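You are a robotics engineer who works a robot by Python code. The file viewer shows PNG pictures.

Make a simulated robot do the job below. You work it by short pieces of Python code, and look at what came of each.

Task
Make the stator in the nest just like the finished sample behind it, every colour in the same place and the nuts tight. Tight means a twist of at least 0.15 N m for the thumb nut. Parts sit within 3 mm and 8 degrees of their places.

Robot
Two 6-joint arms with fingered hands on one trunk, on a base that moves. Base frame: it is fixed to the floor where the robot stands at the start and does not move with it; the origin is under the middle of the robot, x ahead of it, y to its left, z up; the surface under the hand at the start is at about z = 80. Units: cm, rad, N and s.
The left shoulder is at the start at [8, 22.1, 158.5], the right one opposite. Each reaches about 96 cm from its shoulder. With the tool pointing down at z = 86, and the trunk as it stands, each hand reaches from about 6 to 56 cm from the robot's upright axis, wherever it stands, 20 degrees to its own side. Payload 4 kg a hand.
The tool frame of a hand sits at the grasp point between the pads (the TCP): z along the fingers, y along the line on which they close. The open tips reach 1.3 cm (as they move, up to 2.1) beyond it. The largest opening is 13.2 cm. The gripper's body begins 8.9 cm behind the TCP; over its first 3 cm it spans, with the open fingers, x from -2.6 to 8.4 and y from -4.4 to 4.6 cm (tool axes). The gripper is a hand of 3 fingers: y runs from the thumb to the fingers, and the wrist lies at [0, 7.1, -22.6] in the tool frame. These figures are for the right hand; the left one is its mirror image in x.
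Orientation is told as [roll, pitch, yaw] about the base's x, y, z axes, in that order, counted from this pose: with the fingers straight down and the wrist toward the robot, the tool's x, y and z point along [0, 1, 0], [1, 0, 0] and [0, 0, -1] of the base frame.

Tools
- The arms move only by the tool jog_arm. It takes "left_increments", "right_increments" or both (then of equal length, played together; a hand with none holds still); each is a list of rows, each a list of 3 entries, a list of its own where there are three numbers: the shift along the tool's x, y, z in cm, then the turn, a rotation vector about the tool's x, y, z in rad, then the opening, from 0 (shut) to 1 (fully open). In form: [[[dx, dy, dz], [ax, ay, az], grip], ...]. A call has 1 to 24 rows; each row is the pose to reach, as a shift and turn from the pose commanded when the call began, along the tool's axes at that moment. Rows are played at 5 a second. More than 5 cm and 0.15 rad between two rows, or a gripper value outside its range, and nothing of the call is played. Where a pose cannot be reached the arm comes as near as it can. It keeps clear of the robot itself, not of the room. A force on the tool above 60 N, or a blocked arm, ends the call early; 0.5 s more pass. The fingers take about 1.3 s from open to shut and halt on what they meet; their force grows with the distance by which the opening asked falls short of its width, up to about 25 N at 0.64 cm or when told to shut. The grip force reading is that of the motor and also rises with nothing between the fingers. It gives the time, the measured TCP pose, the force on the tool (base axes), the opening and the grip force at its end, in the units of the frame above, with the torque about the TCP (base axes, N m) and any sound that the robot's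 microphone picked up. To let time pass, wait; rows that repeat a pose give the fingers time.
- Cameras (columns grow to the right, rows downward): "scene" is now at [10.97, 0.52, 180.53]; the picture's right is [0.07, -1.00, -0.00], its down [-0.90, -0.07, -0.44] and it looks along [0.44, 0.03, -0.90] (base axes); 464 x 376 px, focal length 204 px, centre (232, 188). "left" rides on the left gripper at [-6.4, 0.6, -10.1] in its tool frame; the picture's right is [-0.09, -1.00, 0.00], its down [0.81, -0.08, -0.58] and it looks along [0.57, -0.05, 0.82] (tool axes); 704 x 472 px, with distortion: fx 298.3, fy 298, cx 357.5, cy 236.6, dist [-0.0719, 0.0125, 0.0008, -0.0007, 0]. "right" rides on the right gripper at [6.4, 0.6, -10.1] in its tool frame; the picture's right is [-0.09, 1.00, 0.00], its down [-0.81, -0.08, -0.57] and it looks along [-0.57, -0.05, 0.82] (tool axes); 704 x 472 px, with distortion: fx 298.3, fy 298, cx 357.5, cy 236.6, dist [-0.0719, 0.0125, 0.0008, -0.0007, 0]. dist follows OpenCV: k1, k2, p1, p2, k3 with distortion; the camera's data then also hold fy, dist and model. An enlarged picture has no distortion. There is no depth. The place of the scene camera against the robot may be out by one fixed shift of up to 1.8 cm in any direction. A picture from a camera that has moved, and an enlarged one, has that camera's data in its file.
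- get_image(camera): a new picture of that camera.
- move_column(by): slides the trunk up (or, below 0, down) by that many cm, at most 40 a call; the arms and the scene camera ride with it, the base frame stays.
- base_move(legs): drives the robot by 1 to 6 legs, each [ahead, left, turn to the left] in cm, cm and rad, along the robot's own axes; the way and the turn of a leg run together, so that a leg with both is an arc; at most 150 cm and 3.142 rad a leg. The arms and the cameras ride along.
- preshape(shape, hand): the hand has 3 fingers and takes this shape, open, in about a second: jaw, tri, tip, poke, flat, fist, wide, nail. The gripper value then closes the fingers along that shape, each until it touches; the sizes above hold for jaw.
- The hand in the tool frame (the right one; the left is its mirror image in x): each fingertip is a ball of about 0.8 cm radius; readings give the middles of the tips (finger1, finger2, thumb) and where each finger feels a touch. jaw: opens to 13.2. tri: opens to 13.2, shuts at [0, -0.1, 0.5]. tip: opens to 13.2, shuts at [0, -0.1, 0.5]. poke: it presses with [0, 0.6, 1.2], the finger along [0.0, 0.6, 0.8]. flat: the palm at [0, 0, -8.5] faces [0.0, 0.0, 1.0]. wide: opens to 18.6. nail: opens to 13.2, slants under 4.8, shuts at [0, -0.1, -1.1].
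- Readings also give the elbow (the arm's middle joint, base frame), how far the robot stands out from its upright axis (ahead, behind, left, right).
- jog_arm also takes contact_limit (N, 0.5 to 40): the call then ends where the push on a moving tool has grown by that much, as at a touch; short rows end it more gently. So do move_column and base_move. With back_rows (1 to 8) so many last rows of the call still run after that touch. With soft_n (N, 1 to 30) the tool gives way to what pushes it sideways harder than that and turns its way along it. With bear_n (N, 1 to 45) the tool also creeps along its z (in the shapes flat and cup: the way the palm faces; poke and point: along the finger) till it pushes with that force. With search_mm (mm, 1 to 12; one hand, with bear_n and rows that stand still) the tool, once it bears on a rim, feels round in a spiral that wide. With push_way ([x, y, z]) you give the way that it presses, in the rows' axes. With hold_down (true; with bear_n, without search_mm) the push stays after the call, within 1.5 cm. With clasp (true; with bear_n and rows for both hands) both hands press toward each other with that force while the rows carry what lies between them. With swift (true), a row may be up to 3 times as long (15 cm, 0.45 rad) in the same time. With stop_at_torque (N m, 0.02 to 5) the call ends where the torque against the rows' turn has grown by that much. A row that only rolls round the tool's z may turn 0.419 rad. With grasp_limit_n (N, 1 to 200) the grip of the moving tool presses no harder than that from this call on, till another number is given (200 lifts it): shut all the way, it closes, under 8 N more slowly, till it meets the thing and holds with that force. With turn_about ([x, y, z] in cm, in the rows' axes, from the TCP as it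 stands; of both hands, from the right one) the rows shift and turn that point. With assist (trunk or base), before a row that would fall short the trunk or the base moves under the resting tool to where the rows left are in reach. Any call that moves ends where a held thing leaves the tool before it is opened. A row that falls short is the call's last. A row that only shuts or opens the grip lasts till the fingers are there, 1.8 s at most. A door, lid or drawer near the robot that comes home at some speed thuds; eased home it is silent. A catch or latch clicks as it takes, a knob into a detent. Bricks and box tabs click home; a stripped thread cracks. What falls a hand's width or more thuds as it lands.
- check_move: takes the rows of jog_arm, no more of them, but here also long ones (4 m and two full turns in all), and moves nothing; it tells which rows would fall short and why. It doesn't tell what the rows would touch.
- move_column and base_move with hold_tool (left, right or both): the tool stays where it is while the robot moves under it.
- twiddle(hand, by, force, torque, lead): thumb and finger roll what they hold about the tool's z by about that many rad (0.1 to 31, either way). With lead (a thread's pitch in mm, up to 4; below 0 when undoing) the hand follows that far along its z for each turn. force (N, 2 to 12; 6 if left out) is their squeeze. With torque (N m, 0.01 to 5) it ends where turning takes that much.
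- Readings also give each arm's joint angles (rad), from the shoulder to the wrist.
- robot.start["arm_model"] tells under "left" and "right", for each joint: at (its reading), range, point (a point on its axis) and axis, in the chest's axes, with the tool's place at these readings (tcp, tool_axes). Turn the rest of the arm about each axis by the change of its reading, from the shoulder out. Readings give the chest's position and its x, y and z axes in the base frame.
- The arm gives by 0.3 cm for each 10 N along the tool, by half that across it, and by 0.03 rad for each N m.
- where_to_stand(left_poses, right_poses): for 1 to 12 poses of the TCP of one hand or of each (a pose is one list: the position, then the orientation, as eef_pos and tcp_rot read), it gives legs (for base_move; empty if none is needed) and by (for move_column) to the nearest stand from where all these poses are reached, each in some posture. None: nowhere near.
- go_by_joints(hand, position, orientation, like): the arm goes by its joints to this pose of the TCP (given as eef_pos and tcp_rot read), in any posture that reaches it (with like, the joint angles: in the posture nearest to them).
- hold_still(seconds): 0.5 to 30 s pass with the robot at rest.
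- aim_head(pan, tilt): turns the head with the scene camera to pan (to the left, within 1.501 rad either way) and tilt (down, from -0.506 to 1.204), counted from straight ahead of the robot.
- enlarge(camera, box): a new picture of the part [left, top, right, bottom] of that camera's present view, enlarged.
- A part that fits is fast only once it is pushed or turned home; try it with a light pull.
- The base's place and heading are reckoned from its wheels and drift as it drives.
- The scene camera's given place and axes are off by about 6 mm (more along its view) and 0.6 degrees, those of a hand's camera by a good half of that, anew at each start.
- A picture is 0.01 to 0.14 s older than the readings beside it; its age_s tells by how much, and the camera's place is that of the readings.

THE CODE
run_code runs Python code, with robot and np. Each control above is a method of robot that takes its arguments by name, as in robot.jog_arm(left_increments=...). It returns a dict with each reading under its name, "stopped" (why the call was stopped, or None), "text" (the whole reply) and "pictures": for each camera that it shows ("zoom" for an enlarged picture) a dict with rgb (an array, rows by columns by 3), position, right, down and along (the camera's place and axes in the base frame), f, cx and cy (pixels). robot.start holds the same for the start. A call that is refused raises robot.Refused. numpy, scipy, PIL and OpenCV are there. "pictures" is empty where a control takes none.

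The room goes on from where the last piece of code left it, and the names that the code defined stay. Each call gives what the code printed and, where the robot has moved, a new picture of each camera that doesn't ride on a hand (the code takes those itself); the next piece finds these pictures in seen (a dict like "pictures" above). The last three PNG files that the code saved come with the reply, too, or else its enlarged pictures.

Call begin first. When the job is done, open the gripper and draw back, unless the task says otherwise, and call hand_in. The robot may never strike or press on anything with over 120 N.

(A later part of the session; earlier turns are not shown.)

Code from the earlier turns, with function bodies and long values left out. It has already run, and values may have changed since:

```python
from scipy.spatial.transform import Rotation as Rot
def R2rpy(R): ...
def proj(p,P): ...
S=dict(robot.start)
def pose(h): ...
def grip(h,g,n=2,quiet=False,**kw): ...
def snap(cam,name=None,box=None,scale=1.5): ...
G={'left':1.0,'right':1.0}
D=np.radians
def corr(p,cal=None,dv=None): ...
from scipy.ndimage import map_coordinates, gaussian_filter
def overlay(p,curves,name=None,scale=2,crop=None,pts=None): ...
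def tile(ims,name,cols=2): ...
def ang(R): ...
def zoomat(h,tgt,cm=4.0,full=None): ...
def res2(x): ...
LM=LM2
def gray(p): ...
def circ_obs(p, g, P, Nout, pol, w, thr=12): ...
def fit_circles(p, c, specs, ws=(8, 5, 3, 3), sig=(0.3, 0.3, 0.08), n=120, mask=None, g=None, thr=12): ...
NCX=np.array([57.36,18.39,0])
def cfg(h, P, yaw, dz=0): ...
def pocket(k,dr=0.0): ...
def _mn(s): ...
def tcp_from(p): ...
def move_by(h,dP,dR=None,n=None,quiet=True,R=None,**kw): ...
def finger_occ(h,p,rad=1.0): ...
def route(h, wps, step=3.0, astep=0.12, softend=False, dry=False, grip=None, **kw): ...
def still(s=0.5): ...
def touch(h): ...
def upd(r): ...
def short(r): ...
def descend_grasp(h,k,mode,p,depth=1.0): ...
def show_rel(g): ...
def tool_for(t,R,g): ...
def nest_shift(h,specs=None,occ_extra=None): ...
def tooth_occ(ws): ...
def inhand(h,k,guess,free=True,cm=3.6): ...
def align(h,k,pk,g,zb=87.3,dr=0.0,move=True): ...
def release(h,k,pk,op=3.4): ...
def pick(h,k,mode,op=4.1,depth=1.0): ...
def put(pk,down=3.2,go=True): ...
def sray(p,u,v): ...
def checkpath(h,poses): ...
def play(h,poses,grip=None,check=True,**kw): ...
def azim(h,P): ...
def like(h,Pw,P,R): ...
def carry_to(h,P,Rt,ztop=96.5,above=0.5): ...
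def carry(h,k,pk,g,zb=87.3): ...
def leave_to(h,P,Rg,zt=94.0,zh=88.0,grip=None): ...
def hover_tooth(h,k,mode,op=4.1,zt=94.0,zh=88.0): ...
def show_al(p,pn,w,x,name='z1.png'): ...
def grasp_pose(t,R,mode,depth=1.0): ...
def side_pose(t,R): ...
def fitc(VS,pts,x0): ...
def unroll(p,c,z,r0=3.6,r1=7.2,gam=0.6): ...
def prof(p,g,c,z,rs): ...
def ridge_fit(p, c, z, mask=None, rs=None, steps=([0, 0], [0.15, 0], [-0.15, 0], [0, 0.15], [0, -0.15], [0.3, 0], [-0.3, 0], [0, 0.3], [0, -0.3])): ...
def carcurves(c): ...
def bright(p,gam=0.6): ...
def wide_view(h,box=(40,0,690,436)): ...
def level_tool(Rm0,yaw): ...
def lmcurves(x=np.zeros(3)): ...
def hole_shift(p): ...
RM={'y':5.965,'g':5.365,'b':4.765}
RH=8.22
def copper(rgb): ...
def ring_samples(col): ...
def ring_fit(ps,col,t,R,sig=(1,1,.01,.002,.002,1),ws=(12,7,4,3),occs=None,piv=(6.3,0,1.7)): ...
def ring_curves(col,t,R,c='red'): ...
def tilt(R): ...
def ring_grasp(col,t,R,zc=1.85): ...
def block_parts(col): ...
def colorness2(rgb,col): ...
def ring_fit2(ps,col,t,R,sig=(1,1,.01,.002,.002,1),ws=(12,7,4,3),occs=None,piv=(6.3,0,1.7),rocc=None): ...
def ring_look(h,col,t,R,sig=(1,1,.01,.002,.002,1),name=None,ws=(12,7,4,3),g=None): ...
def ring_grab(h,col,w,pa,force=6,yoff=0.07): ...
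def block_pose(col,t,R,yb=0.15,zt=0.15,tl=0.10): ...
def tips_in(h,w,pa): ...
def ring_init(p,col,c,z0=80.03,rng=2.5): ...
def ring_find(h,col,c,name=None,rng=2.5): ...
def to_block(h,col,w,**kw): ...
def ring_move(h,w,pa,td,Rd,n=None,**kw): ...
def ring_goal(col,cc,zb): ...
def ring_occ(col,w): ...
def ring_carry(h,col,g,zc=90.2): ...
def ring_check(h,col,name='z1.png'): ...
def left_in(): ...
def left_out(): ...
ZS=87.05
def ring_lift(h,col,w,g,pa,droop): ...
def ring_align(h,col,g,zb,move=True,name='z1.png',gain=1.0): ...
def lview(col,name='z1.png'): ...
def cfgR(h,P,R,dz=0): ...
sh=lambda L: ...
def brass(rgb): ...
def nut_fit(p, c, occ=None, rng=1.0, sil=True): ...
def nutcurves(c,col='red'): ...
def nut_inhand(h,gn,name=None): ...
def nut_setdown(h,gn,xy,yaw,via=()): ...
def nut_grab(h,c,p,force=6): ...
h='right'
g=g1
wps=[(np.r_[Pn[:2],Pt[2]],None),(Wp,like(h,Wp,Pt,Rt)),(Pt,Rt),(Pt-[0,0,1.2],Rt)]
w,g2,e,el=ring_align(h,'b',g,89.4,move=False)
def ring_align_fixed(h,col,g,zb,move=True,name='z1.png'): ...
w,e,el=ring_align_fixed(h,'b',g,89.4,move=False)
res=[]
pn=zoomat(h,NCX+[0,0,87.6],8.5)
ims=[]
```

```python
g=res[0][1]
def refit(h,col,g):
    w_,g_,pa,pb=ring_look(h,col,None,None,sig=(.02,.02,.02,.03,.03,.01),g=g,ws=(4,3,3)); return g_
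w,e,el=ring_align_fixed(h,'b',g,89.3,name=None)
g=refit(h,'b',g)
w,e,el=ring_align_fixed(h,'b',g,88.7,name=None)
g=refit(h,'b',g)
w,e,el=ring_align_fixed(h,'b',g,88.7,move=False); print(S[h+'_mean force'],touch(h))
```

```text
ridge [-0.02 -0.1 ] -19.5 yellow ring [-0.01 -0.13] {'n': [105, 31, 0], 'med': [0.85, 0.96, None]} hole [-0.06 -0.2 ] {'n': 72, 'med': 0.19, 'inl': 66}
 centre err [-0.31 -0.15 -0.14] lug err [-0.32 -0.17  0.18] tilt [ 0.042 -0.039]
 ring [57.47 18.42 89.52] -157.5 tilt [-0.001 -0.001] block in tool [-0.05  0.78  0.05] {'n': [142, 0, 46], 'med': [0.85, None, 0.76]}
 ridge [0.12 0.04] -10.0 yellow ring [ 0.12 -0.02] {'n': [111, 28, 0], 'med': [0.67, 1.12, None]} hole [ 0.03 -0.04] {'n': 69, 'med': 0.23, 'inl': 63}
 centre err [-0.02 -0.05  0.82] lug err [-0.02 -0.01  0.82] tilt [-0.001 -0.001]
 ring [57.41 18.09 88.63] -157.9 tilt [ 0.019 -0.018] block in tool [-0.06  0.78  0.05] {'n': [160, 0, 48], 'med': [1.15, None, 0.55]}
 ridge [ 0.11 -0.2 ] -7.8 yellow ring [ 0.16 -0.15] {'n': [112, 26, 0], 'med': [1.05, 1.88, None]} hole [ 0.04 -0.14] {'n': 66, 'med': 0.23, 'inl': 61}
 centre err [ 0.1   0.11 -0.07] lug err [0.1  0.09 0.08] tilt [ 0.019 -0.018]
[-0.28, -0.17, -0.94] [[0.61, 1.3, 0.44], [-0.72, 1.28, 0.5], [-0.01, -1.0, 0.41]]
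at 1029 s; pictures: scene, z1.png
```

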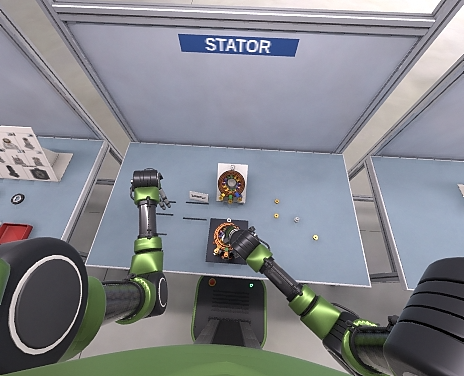

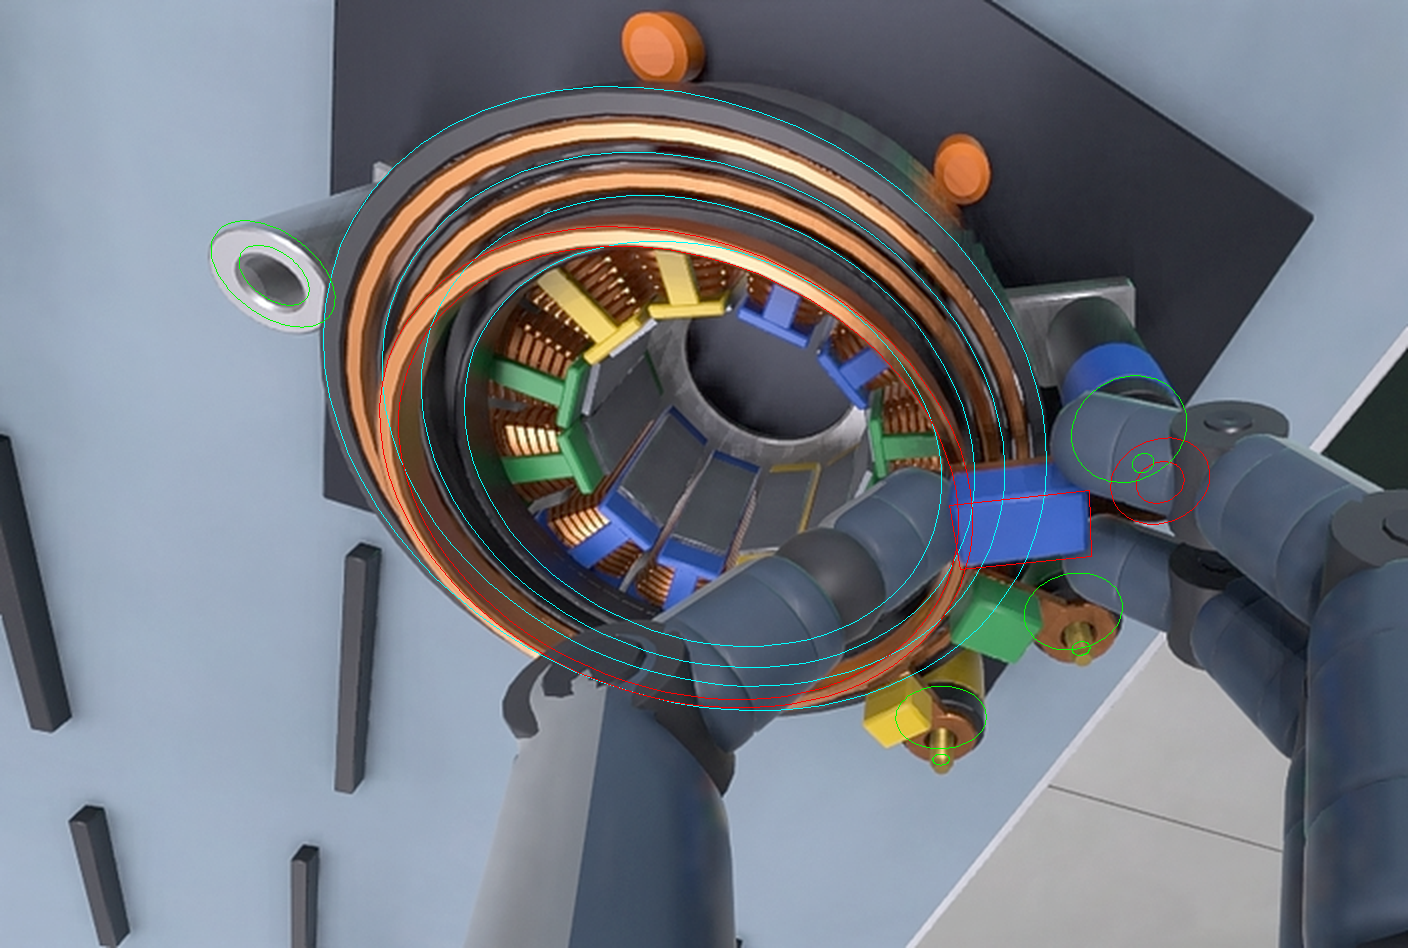

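```python
w,e,el=ring_align_fixed(h,'b',g,88.55,name=None)
g=refit(h,'b',g)
w,e,el=ring_align_fixed(h,'b',g,88.55,move=False); print(S[h+'_mean force'],touch(h))
```

```text
ridge [ 0.11 -0.2 ] -7.8 yellow ring [ 0.16 -0.15] {'n': [111, 26, 0], 'med': [1.05, 1.91, None]} hole [ 0.05 -0.14] {'n': 67, 'med': 0.23, 'inl': 61}
 centre err [0.1  0.11 0.08] lug err [0.1  0.09 0.23] tilt [ 0.019 -0.018]
 ring [57.36 18.34 88.36] -157.2 tilt [ 0.018 -0.01 ] block in tool [-0.07  0.8   0.04] {'n': [130, 0, 46], 'med': [1.23, None, 1.23]}
 ridge [ 0.02 -0.03] -10.0 yellow ring [ 0.02 -0.08] {'n': [111, 29, 0], 'med': [0.62, 0.53, None]} hole [-0.05 -0.14] {'n': 65, 'med': 0.24, 'inl': 58}
 centre err [ 0.01 -0.04 -0.19] lug err [ 0.    0.05 -0.11] tilt [ 0.018 -0.01 ]
[-0.35, -0.08, -1.07] [[0.56, 1.32, 0.41], [-0.66, 1.31, 0.46], [0.02, -0.91, 0.37]]
at 1030 s; pictures: scene, z1.png
```

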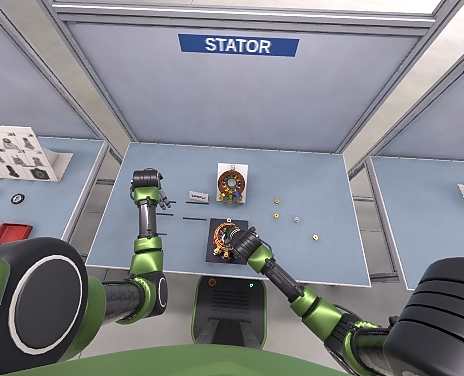

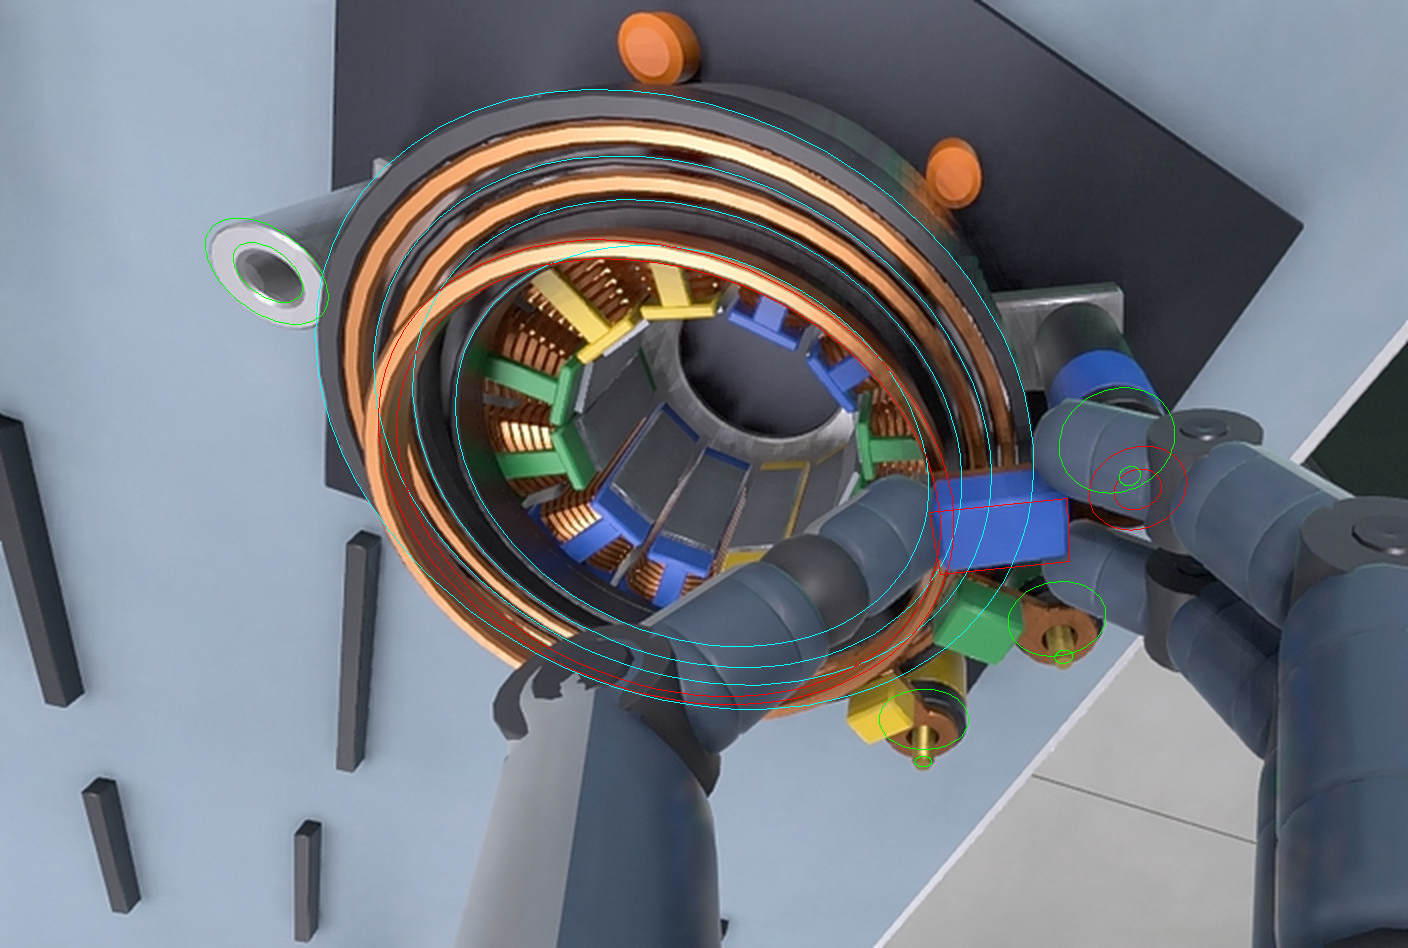

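```python
def multi_refit(h,col,g,name='z1.png'):
    pa=wide_view(h,(0,0,640,430)); pn=zoomat(h,NCX+[0,0,87.6],8.5); Pm,Rm=tcp_from(pn); fo=finger_occ(h,pn,1.25)
    pb=zoomat(h,Pm+Rm@(g[0]+g[1]@[6.3,0,1.3]),2.8)
    out=[]; c=np.array([6.3,0,1.7])
    for a in (-0.05,0,0.05):
        for b in (-0.05,0,0.05):
            Rr=g[1]@Rot.from_rotvec([a,b,0]).as_matrix(); gg=(g[0]+g[1]@c-Rr@c,Rr)
            t,R,inf=ring_fit2([pn,pb],col,Pm+Rm@gg[0],Rm@gg[1],(.02,.02,.02,.03,.03,.01),(4,3,3),[fo,fo])
            out.append((inf['n'][0]/(0.5+inf['med'][0]),t,R,inf))
    out.sort(key=lambda o:-o[0])
    for o in out: print(round(o[0]),np.round(o[1],2),round(ang(o[2]),1),tilt(o[2]),o[3])
    _,t,R,inf=out[0]
    if name: overlay(bright(pn,0.8),ring_curves(col,t,R),name,2)
    return (Rm.T@(t-Pm),Rm.T@R)
gn_=multi_refit(h,'b',g)
```

```text
73 [57.41 18.32 88.64] -157.5 [0.016 0.034] {'n': [127, 0, 28], 'med': [1.23, None, 0.79]}
73 [57.41 18.36 88.66] -157.9 [-0.04   0.038] {'n': [133, 0, 23], 'med': [1.33, None, 1.24]}
67 [57.41 18.33 88.65] -157.7 [-0.007  0.037] {'n': [137, 0, 23], 'med': [1.54, None, 0.67]}
65 [57.36 18.32 88.33] -157.1 [ 0.039 -0.016] {'n': [107, 0, 28], 'med': [1.15, None, 0.81]}
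64 [57.35 18.35 88.34] -157.1 [ 0.018 -0.013] {'n': [117, 0, 28], 'med': [1.32, None, 0.93]}
62 [57.36 18.36 88.37] -157.2 [ 0.005 -0.009] {'n': [111, 0, 23], 'med': [1.29, None, 0.89]}
58 [57.25 18.38 88.08] -156.6 [ 0.01  -0.056] {'n': [91, 0, 28], 'med': [1.08, None, 1.09]}
57 [57.25 18.38 88.07] -156.7 [ 0.005 -0.057] {'n': [89, 0, 21], 'med': [1.06, None, 1.13]}
53 [57.29 18.3  88.09] -156.6 [ 0.067 -0.054] {'n': [79, 0, 28], 'med': [0.98, None, 1.17]}
at 1030 s; pictures: z1.png
```

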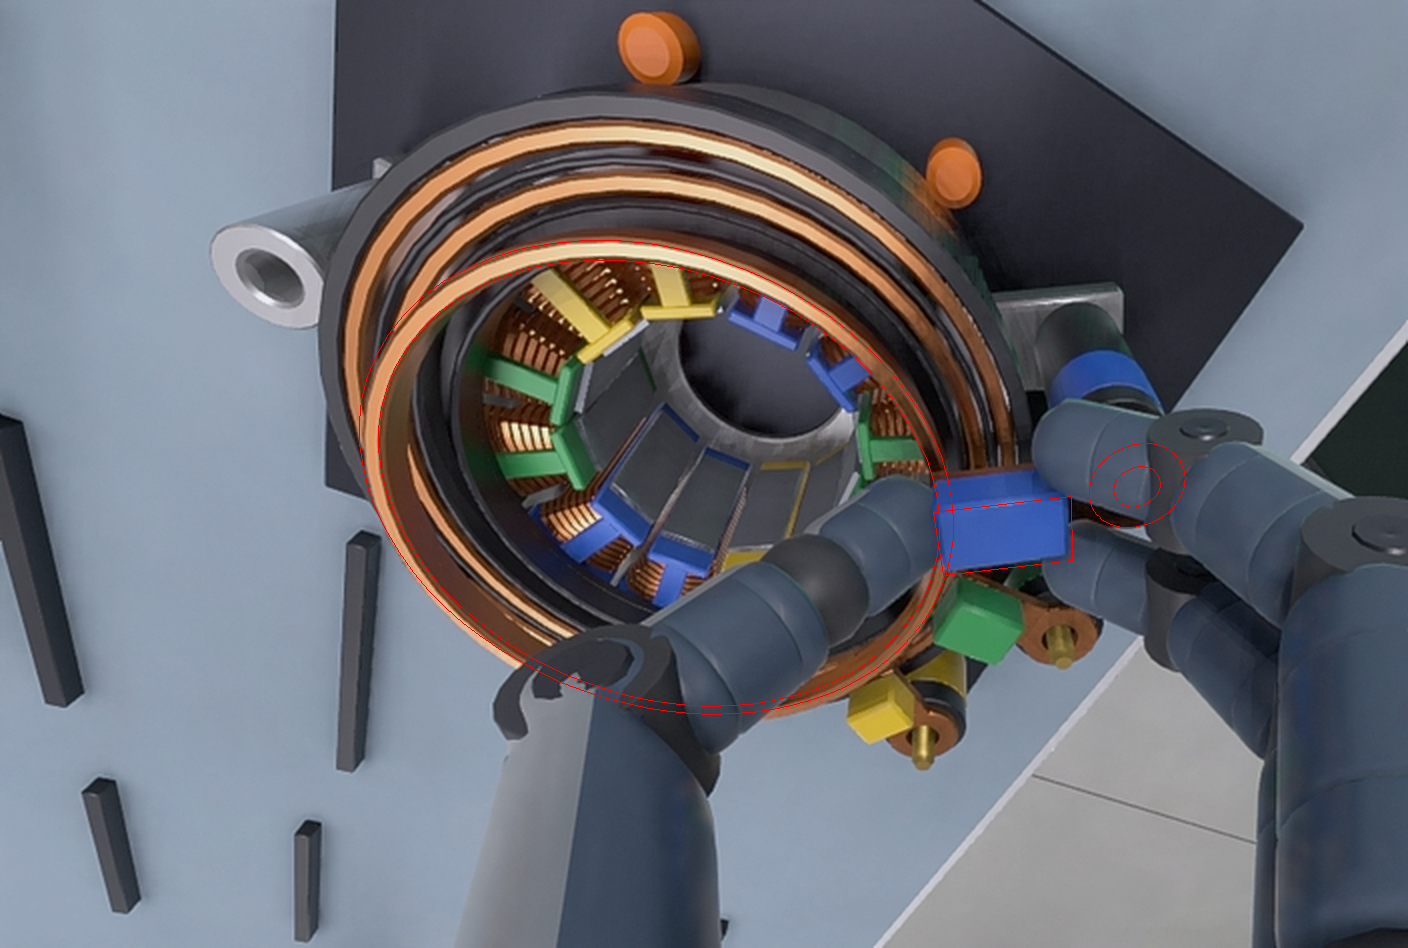

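```python
print([ (np.round(c[0][0],2)) for c in ring_curves('b',np.zeros(3),np.eye(3))][:3])
from scipy.optimize import minimize
def top_fit(h,col,g,name='z1.png',zt=None):
    pn=zoomat(h,NCX+[0,0,87.6],8.5); Pm,Rm=tcp_from(pn); fo=finger_occ(h,pn,1.25)
    im=gaussian_filter(np.asarray(pn['rgb'],float),(0.7,0.7,0)); L=np.clip(im[...,0]*0.5+im[...,1]*0.5-0.3*im[...,2],0,200)
    zt=ring_curves(col,np.zeros(3),np.eye(3))[0][0][0][2]
    a=np.radians(np.arange(15,346,2.)); N=np.c_[np.cos(a),np.sin(a),0*a]; c=np.array([6.3,0,1.7])
    t0,R0_=Pm+Rm@g[0],Rm@g[1]; ok=~fo((N*RM[col]+[0,0,zt])@R0_.T+t0,pn['position']); N=N[ok]
    def po(x): R2=R0_@Rot.from_rotvec(x[:3]).as_matrix(); return t0+R0_@c-R2@c+R0_@x[3:],R2
    def sc(x):
        t,R=po(x); s=0
        for dr,wt in ((-0.07,.5),(0,.5),(0.07,.5),(-0.23,-.75),(0.23,-.75)):
            uv=proj(pn,(N*(RM[col]+dr)+[0,0,zt])@R.T+t); s=s+wt*map_coordinates(L,[uv[:,1]-.5,uv[:,0]-.5],order=1,mode='nearest')
        return -s.mean()+((x[3:]/0.03)**2).sum()*1.0
    best=[]
    for aa in (-.06,-.03,0,.03,.06):
        for bb in (-.06,-.03,0,.03,.06):
            x0=np.array([aa,bb,0,0,0,0]); o=minimize(sc,x0,method='Nelder-Mead',options=dict(initial_simplex=x0+np.vstack([np.zeros(6),np.diag([.015,.015,.008,.02,.02,.02])]),xatol=1e-3,fatol=.02,maxfev=400)); best.append((o.fun,o.x))
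    best.sort(key=lambda b:b[0]); t,R=po(best[0][1])
    print(' top fit',np.round(t,2),round(ang(R),1),tilt(R),[round(b[0],1) for b in best[:8]],np.round(best[0][1],3))
    if name: overlay(bright(pn,0.8),ring_curves(col,t,R),name,2)
    return (Rm.T@(t-Pm),Rm.T@R)
g3=top_fit(h,'b',gn_)
```

```text
[array([4.89, 0.  , 0.68]), array([4.64, 0.  , 0.68]), array([9.09, 0.  , 1.05])]
 top fit [57.39 18.37 88.67] -157.7 [-0.027  0.041] [np.float64(-101.5), np.float64(-101.5), np.float64(-101.5), np.float64(-101.5), np.float64(-101.5), np.float64(-101.5), np.float64(-101.5), np.float64(-101.5)] [-0.043  0.007 -0.002  0.001  0.001 -0.008]
at 1030 s; pictures: z1.png
```

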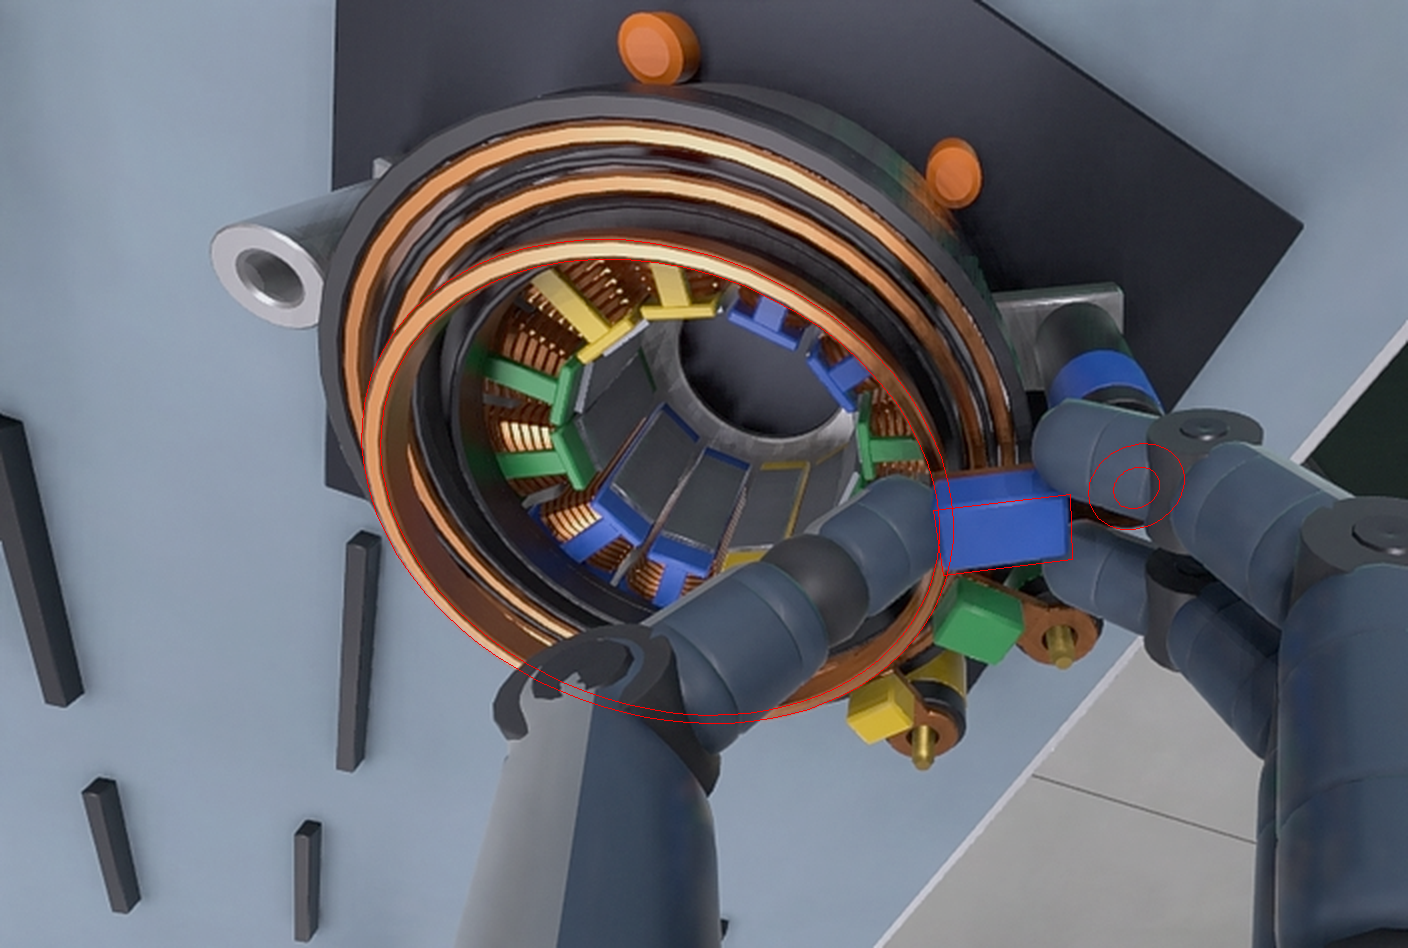

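```python
g=g3
w,e,el=ring_align_fixed(h,'b',g,88.45,name=None)
g=top_fit(h,'b',g,name=None)
w,e,el=ring_align_fixed(h,'b',g,88.45,move=False); print(S[h+'_mean force'],touch(h))
```

```text
ridge [ 0.03 -0.04] -9.7 yellow ring [ 0.02 -0.08] {'n': [114, 29, 0], 'med': [0.64, 0.56, None]} hole [-0.05 -0.14] {'n': 65, 'med': 0.24, 'inl': 58}
 centre err [-0.04 -0.05  0.22] lug err [-0.05 -0.03 -0.12] tilt [-0.027  0.041]
 top fit [57.45 18.3  88.46] -158.0 [ 0.002 -0.   ] [np.float64(-103.3), np.float64(-103.3), np.float64(-103.3), np.float64(-103.3), np.float64(-103.3), np.float64(-103.3), np.float64(-103.3), np.float64(-103.3)] [-0.002  0.     0.     0.005 -0.    -0.005]
 ridge [ 0.11 -0.07] -9.9 yellow ring [ 0.11 -0.1 ] {'n': [114, 31, 0], 'med': [0.6, 0.99, None]} hole [ 0.05 -0.17] {'n': 69, 'med': 0.19, 'inl': 61}
 centre err [ 0.02 -0.02  0.01] lug err [ 0.02 -0.05  0.01] tilt [ 0.002 -0.   ]
[0.04, 0.23, -1.01] [[0.6, 1.33, 0.49], [-0.68, 1.28, 0.51], [0.1, -0.89, 0.42]]
at 1032 s; pictures: scene, z1.png
```

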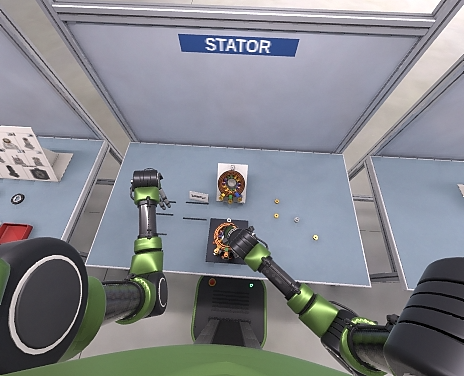

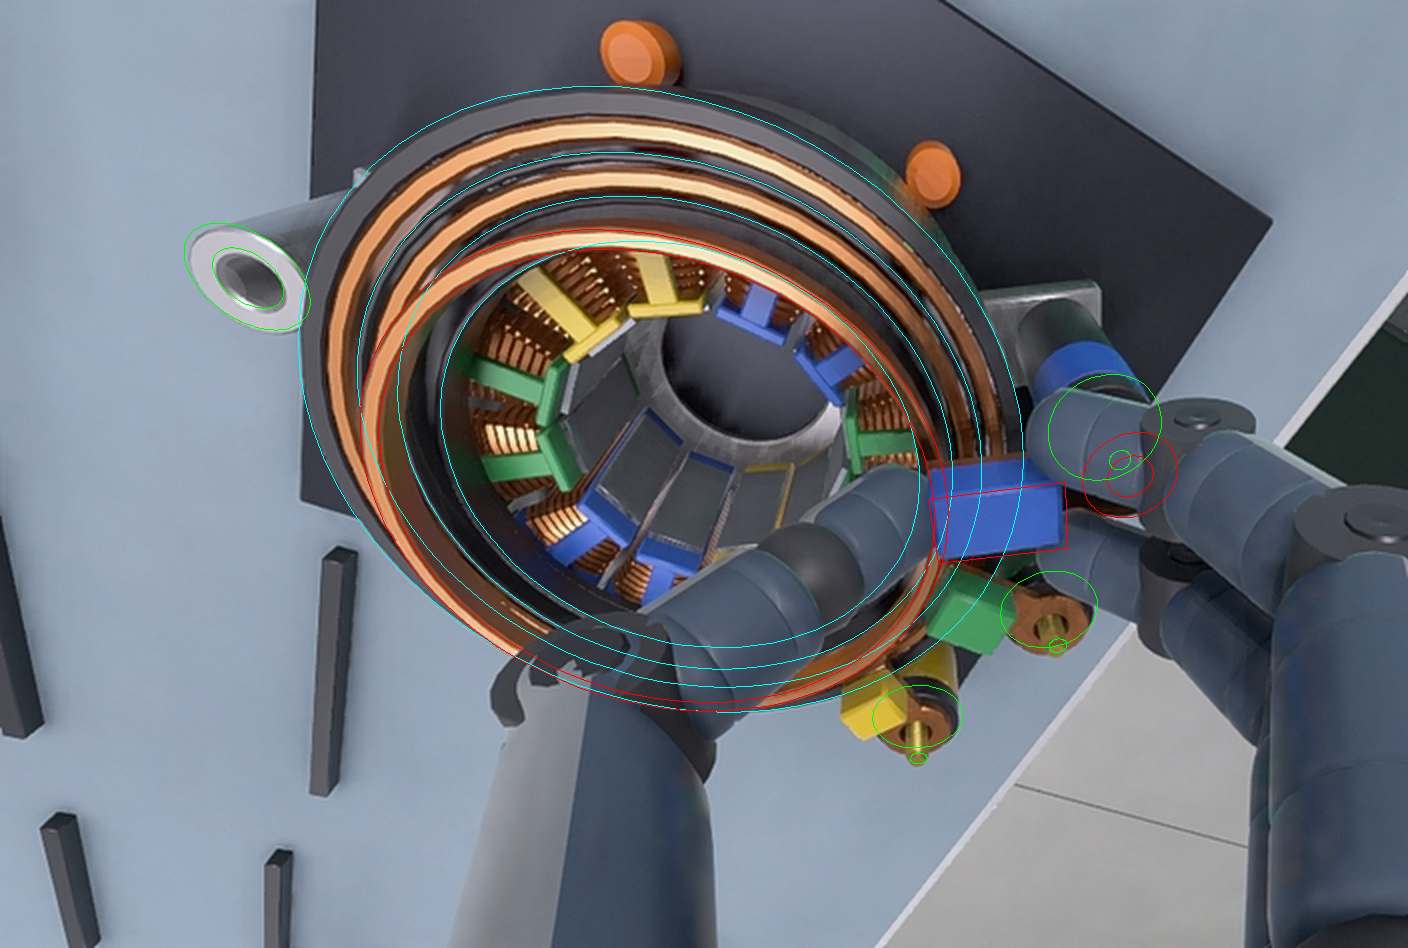

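```python
z0=pose(h)[0][2]
r=move_by(h,[0,0,-0.7],n=7,contact_limit=2.5); still(); print(r['stopped'],z0-pose(h)[0][2],S[h+'_mean force'],touch(h))
g=top_fit(h,'b',g,name=None)
w,e,el=ring_align_fixed(h,'b',g,87.75,move=False)
```

```text
None 0.75 [0.09, 1.27, -0.16] [[0.53, 1.34, 0.56], [-0.73, 1.53, 0.66], [-0.1, -0.88, 0.5]]
 top fit [57.58 18.27 87.74] -158.3 [-0.001  0.001] [np.float64(-108.6), np.float64(-108.6), np.float64(-108.6), np.float64(-108.6), np.float64(-108.6), np.float64(-108.6), np.float64(-108.6), np.float64(-108.6)] [-0.002  0.001 -0.007  0.006  0.007 -0.004]
 ridge [ 0.25 -0.03] -8.9 yellow ring [ 0.19 -0.07] {'n': [137, 28, 0], 'med': [0.59, 0.35, None]} hole [ 0.13 -0.13] {'n': 67, 'med': 0.23, 'inl': 60}
 centre err [-0.01  0.05 -0.01] lug err [-0.01 -0.03 -0.02] tilt [-0.001  0.001]
at 1034 s; pictures: scene, z1.png
```

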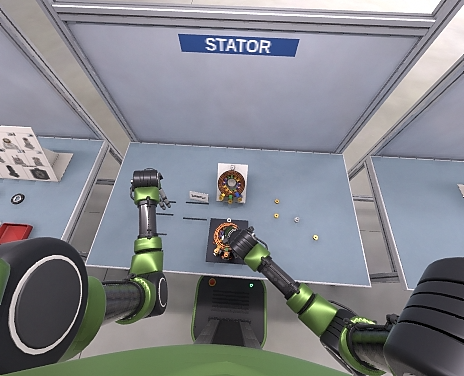

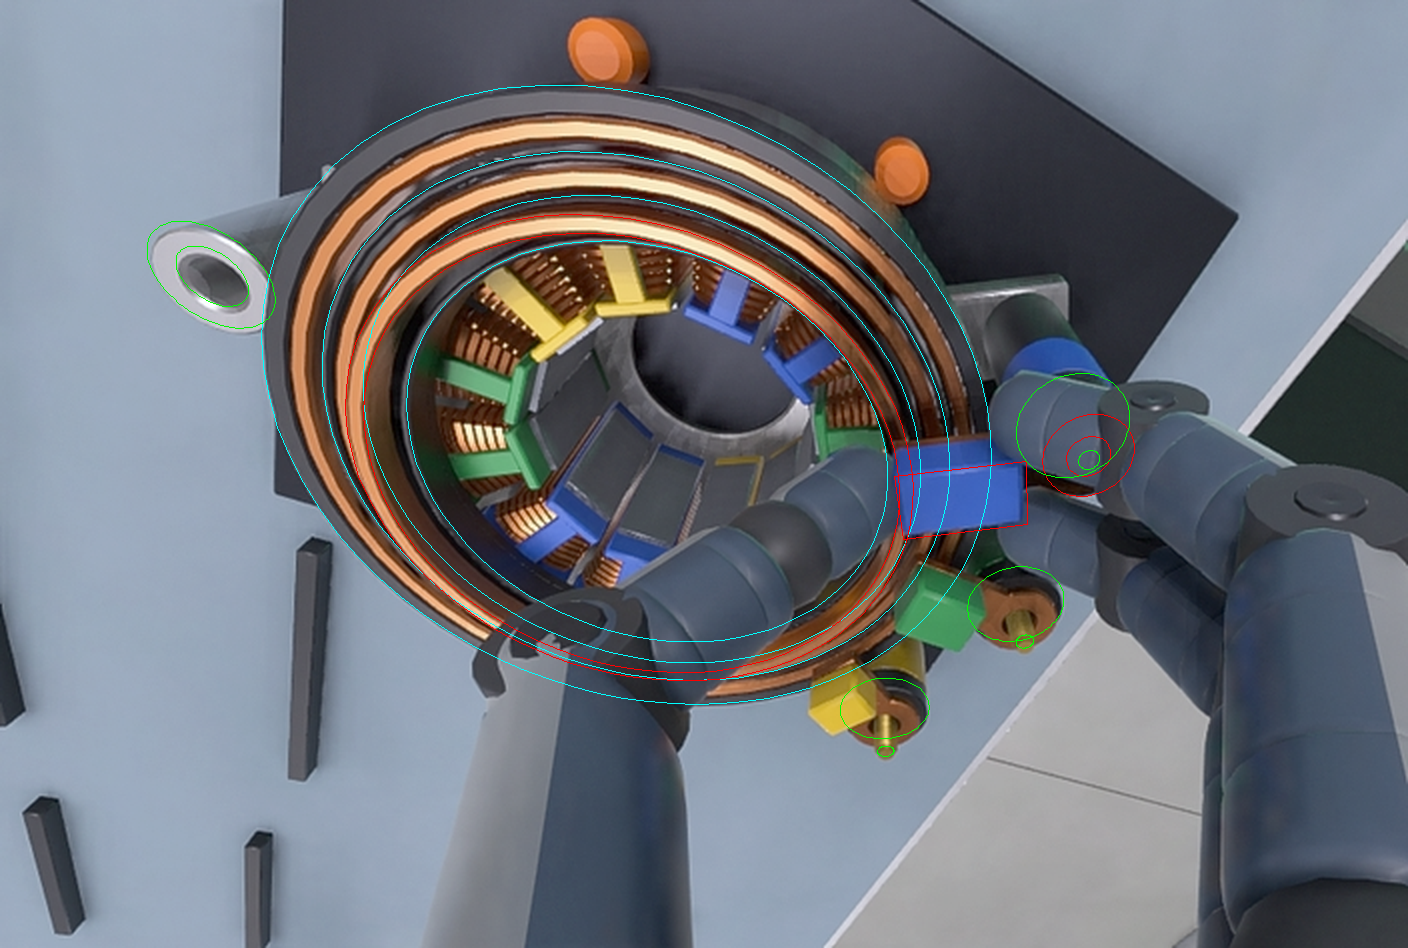

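```python
z0=pose(h)[0][2]
r=move_by(h,[0,0,-0.85],n=9,contact_limit=3); still(); print(r['stopped'],z0-pose(h)[0][2],S[h+'_mean force'],touch(h))
g=top_fit(h,'b',g,name=None)
w,e,el=ring_align_fixed(h,'b',g,ZS,move=False)
```

```text
None 0.7199999999999989 [-0.09, -0.62, 2.15] [[0.58, 1.36, 0.58], [-0.63, 1.41, 0.48], [0.0, -0.93, 0.44]]
 top fit [57.47 18.47 87.09] -158.2 [0.004 0.006] [np.float64(-130.6), np.float64(-130.6), np.float64(-130.6), np.float64(-130.6), np.float64(-130.6), np.float64(-130.6), np.float64(-130.6), np.float64(-130.6)] [ 0.006  0.006  0.005 -0.005  0.002 -0.002]
 ridge [0.1  0.15] -26.6 yellow ring [0.1  0.08] {'n': [147, 28, 0], 'med': [0.8, 0.62, None]} hole [0.01 0.04] {'n': 67, 'med': 0.23, 'inl': 60}
 centre err [-0.01  0.    0.04] lug err [-0.01 -0.05 -0.01] tilt [0.004 0.006]
at 1037 s; pictures: scene, z1.png
```

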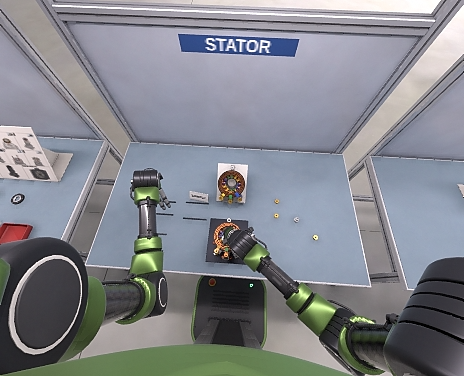

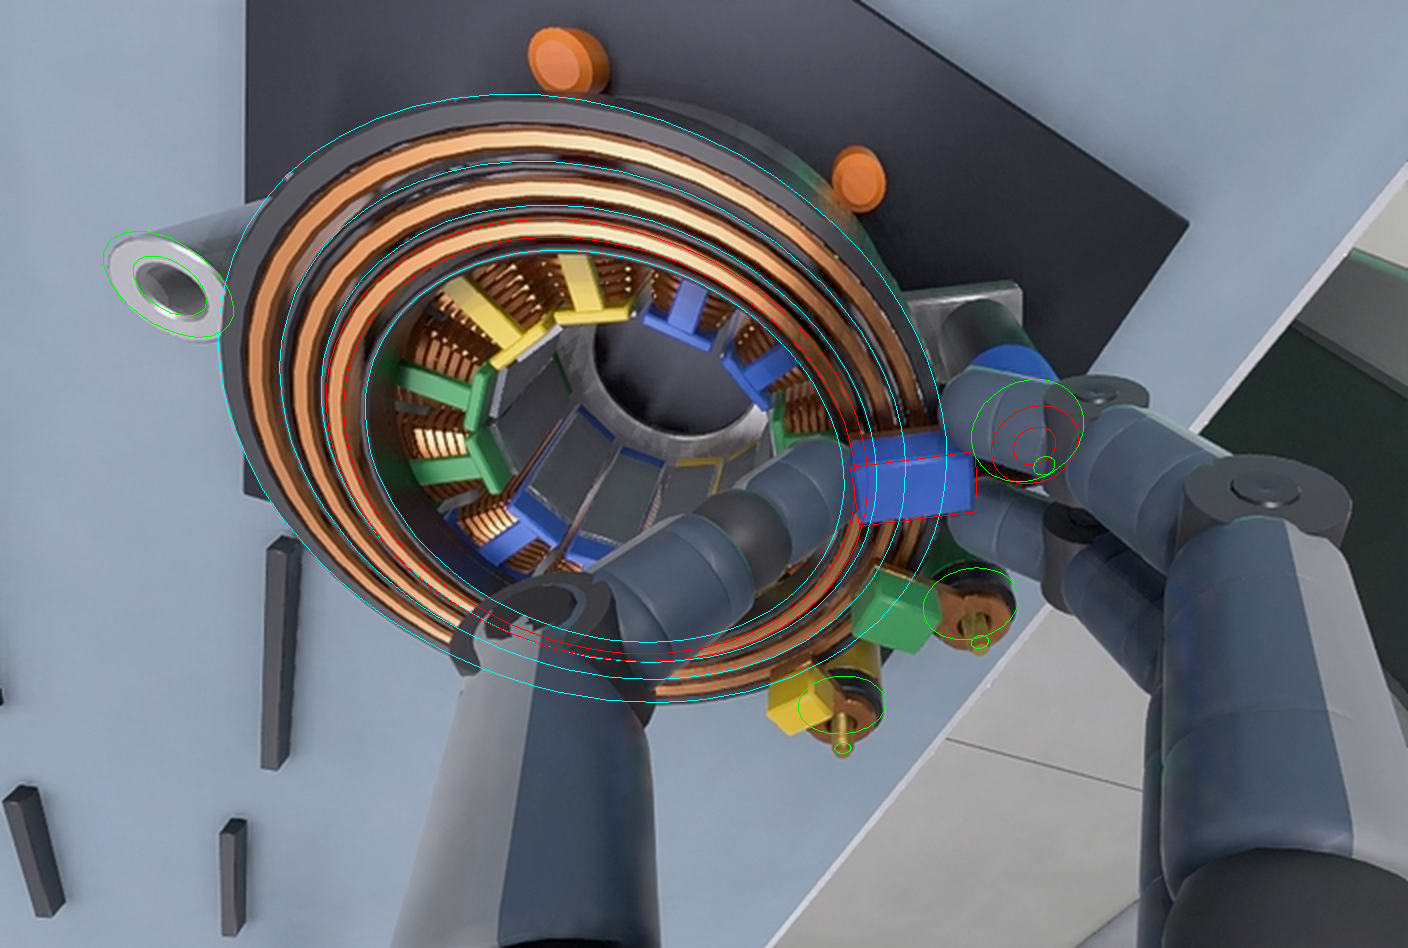

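```python
wd=S[h+'_grip_width']; print(wd)
move_by(h,[0,0,0.05],n=1)
grip(h,(wd+0.9)/13.2,n=3); still(); print(S[h+'_grip_width'],S[h+'_mean force'],touch(h))
r=move_by(h,[0,0,2.5],n=8,contact_limit=3); still(); print(r['stopped'],S[h+'_mean force'],touch(h))
r=move_by(h,[0,0,2.0],n=3); still()
ring_check(h,'b')
```

```text
1.81
r t=1039 pos [52.44 16.2  89.08] rpy [-0.027 -0.096 -2.743] F [3.4 1.9 2.5] M [0.   0.01 0.04] w 2.60 gf 0.1 q [-0.86 -0.31  0.    1.72 -0.18 -0.82 -2.79]
   tips [[1.23, 1.97, 0.44], [-1.17, 2.02, 0.51], [-0.04, -1.98, 0.26]] {'right_touch': [[0.69, 2.02, 0.86], [-0.75, 2.04, 0.87], None]}
2.65 [3.4, 1.13, 2.33] [[0.67, 2.06, 0.93], [-0.69, 2.05, 1.03], None]
None [0.25, -0.13, -0.12] None
 seat err [-0.05 -0.08  0.22] [-0.002  0.012] 0.2 {'n': [178, 16, 72], 'med': [0.88, 0.75, 0.74]}
at 1044 s; pictures: scene, z1.png
```

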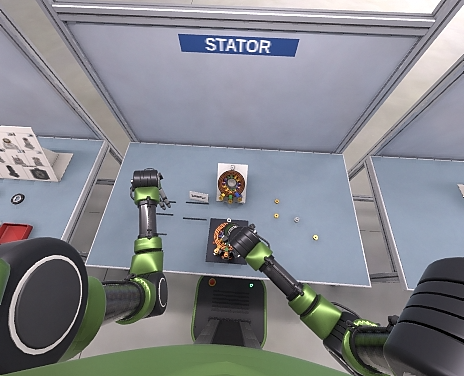

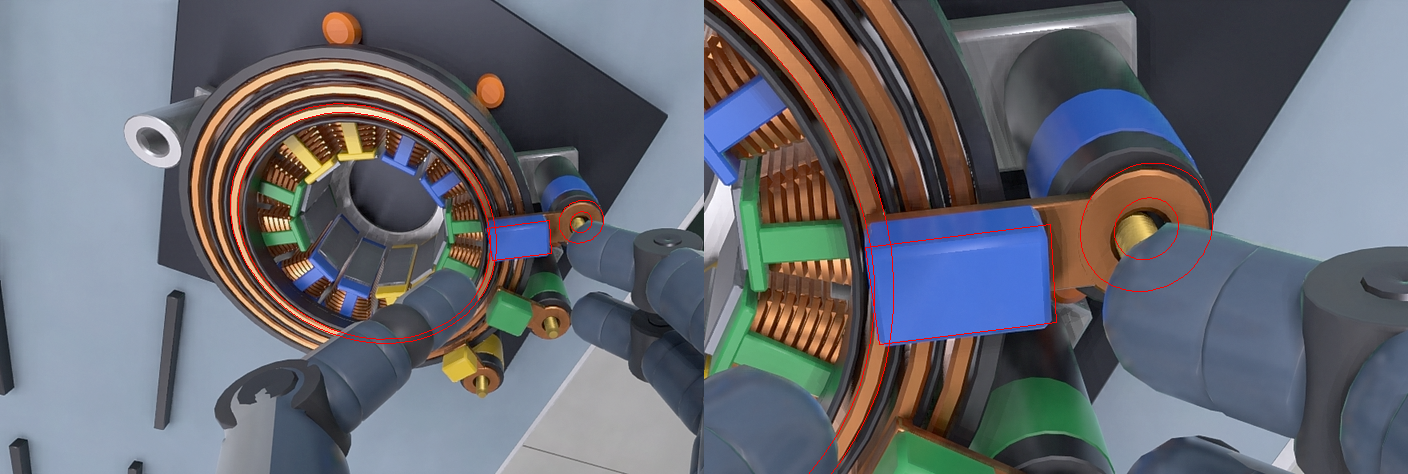

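```python
Pn,Rn=pose(h)
Wp=np.array([55,-2,96.])
route(h,[(np.r_[Pn[:2],96.],None),(Wp,like(h,Wp,Pn,Rn))]); still()
print(pose(h)[0],np.degrees(R2rpy(pose(h)[1])))
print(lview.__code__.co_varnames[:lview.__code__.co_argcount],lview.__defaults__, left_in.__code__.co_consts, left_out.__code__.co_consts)
route('left',[((68,42,96),D(-160)),((62,39,92),D(-165)),((59,36,85.5),D(-178)),((54,34,89),D(-180))]); still()
pl=zoomat('left',LM['sG']-[0,0,1],5.0)
overlay(bright(pl,0.8),[],'z1.png',2)
```

```text
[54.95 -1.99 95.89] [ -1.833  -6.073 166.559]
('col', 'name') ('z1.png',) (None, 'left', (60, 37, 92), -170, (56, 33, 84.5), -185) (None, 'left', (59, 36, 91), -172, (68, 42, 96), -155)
at 1050 s; pictures: scene, z1.png
```

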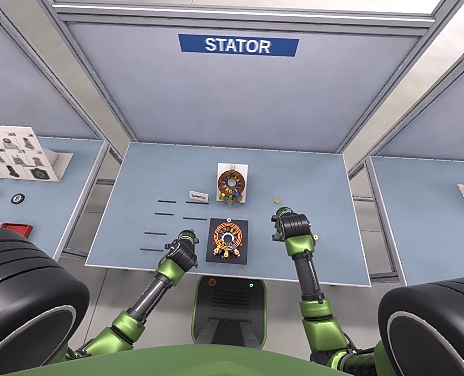

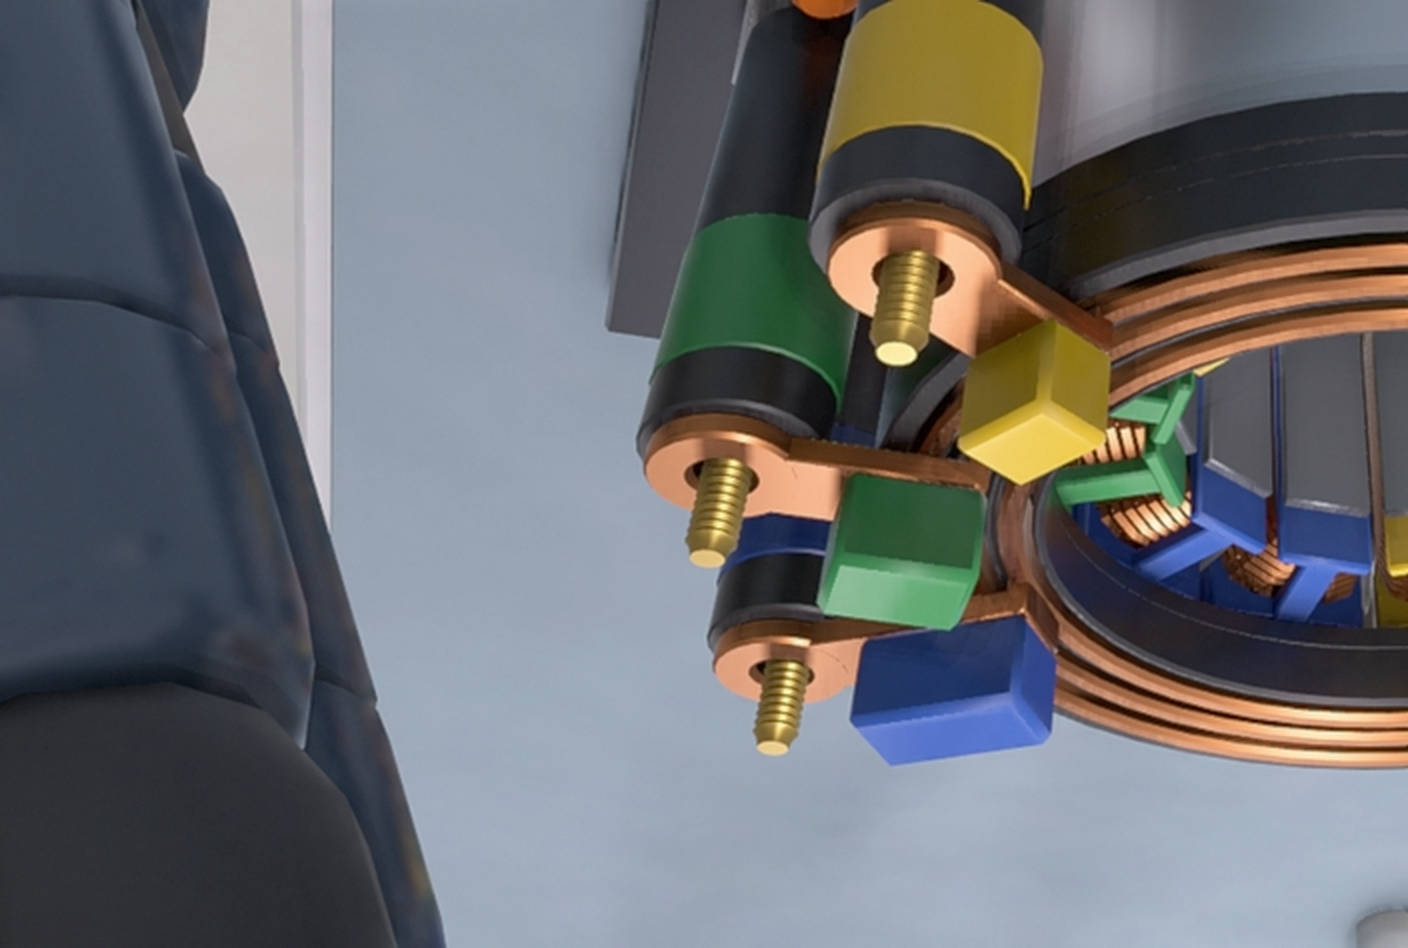

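```python
pl=zoomat('left',LM['sY']-[0,0,0.5],1.0)
a=np.array([LM['sY']-[0,0,z] for z in np.arange(0,1.01,0.1)])
im1=overlay(bright(pl,0.8),[(q[None]+[-0.45,0,0],'cyan') for q in a],None,1)
ims=[im1]
for sh in ('tip','tri','nail'):
    upd(robot.preshape(shape=sh,hand='right')); G[h]=1.0
    for op in (3.2,2.0):
        grip(h,op/13.2,n=3,quiet=True); still(); print(sh,op,S[h+'_grip_width'],S[h+'_fingertips'])
    ims.append(overlay(corr(snap(h)),[],None,1))
tile(ims,'z1.png')
```

```text
tip 3.2 3.29 [[1.23, 2.41, 0.56], [-1.21, 2.49, 0.53], [0.03, -2.55, 0.34]]
tip 2.0 1.93 [[1.2, 1.81, 0.57], [-1.21, 1.87, 0.54], [-0.01, -1.88, 0.43]]
tri 3.2 3.28 [[1.26, 2.39, 0.46], [-1.21, 2.43, 0.47], [0.03, -2.48, 0.37]]
tri 2.0 1.98 [[1.19, 1.81, 0.47], [-1.18, 1.7, 0.5], [-0.01, -1.97, 0.37]]
nail 3.2 3.2 [[1.22, 2.48, -1.0], [-1.21, 2.44, -0.96], [0.12, -2.51, -1.17]]
nail 2.0 2.04 [[1.23, 1.79, -1.11], [-1.22, 1.82, -0.97], [0.0, -1.91, -1.3]]
at 1068 s; pictures: scene, z1.png
```

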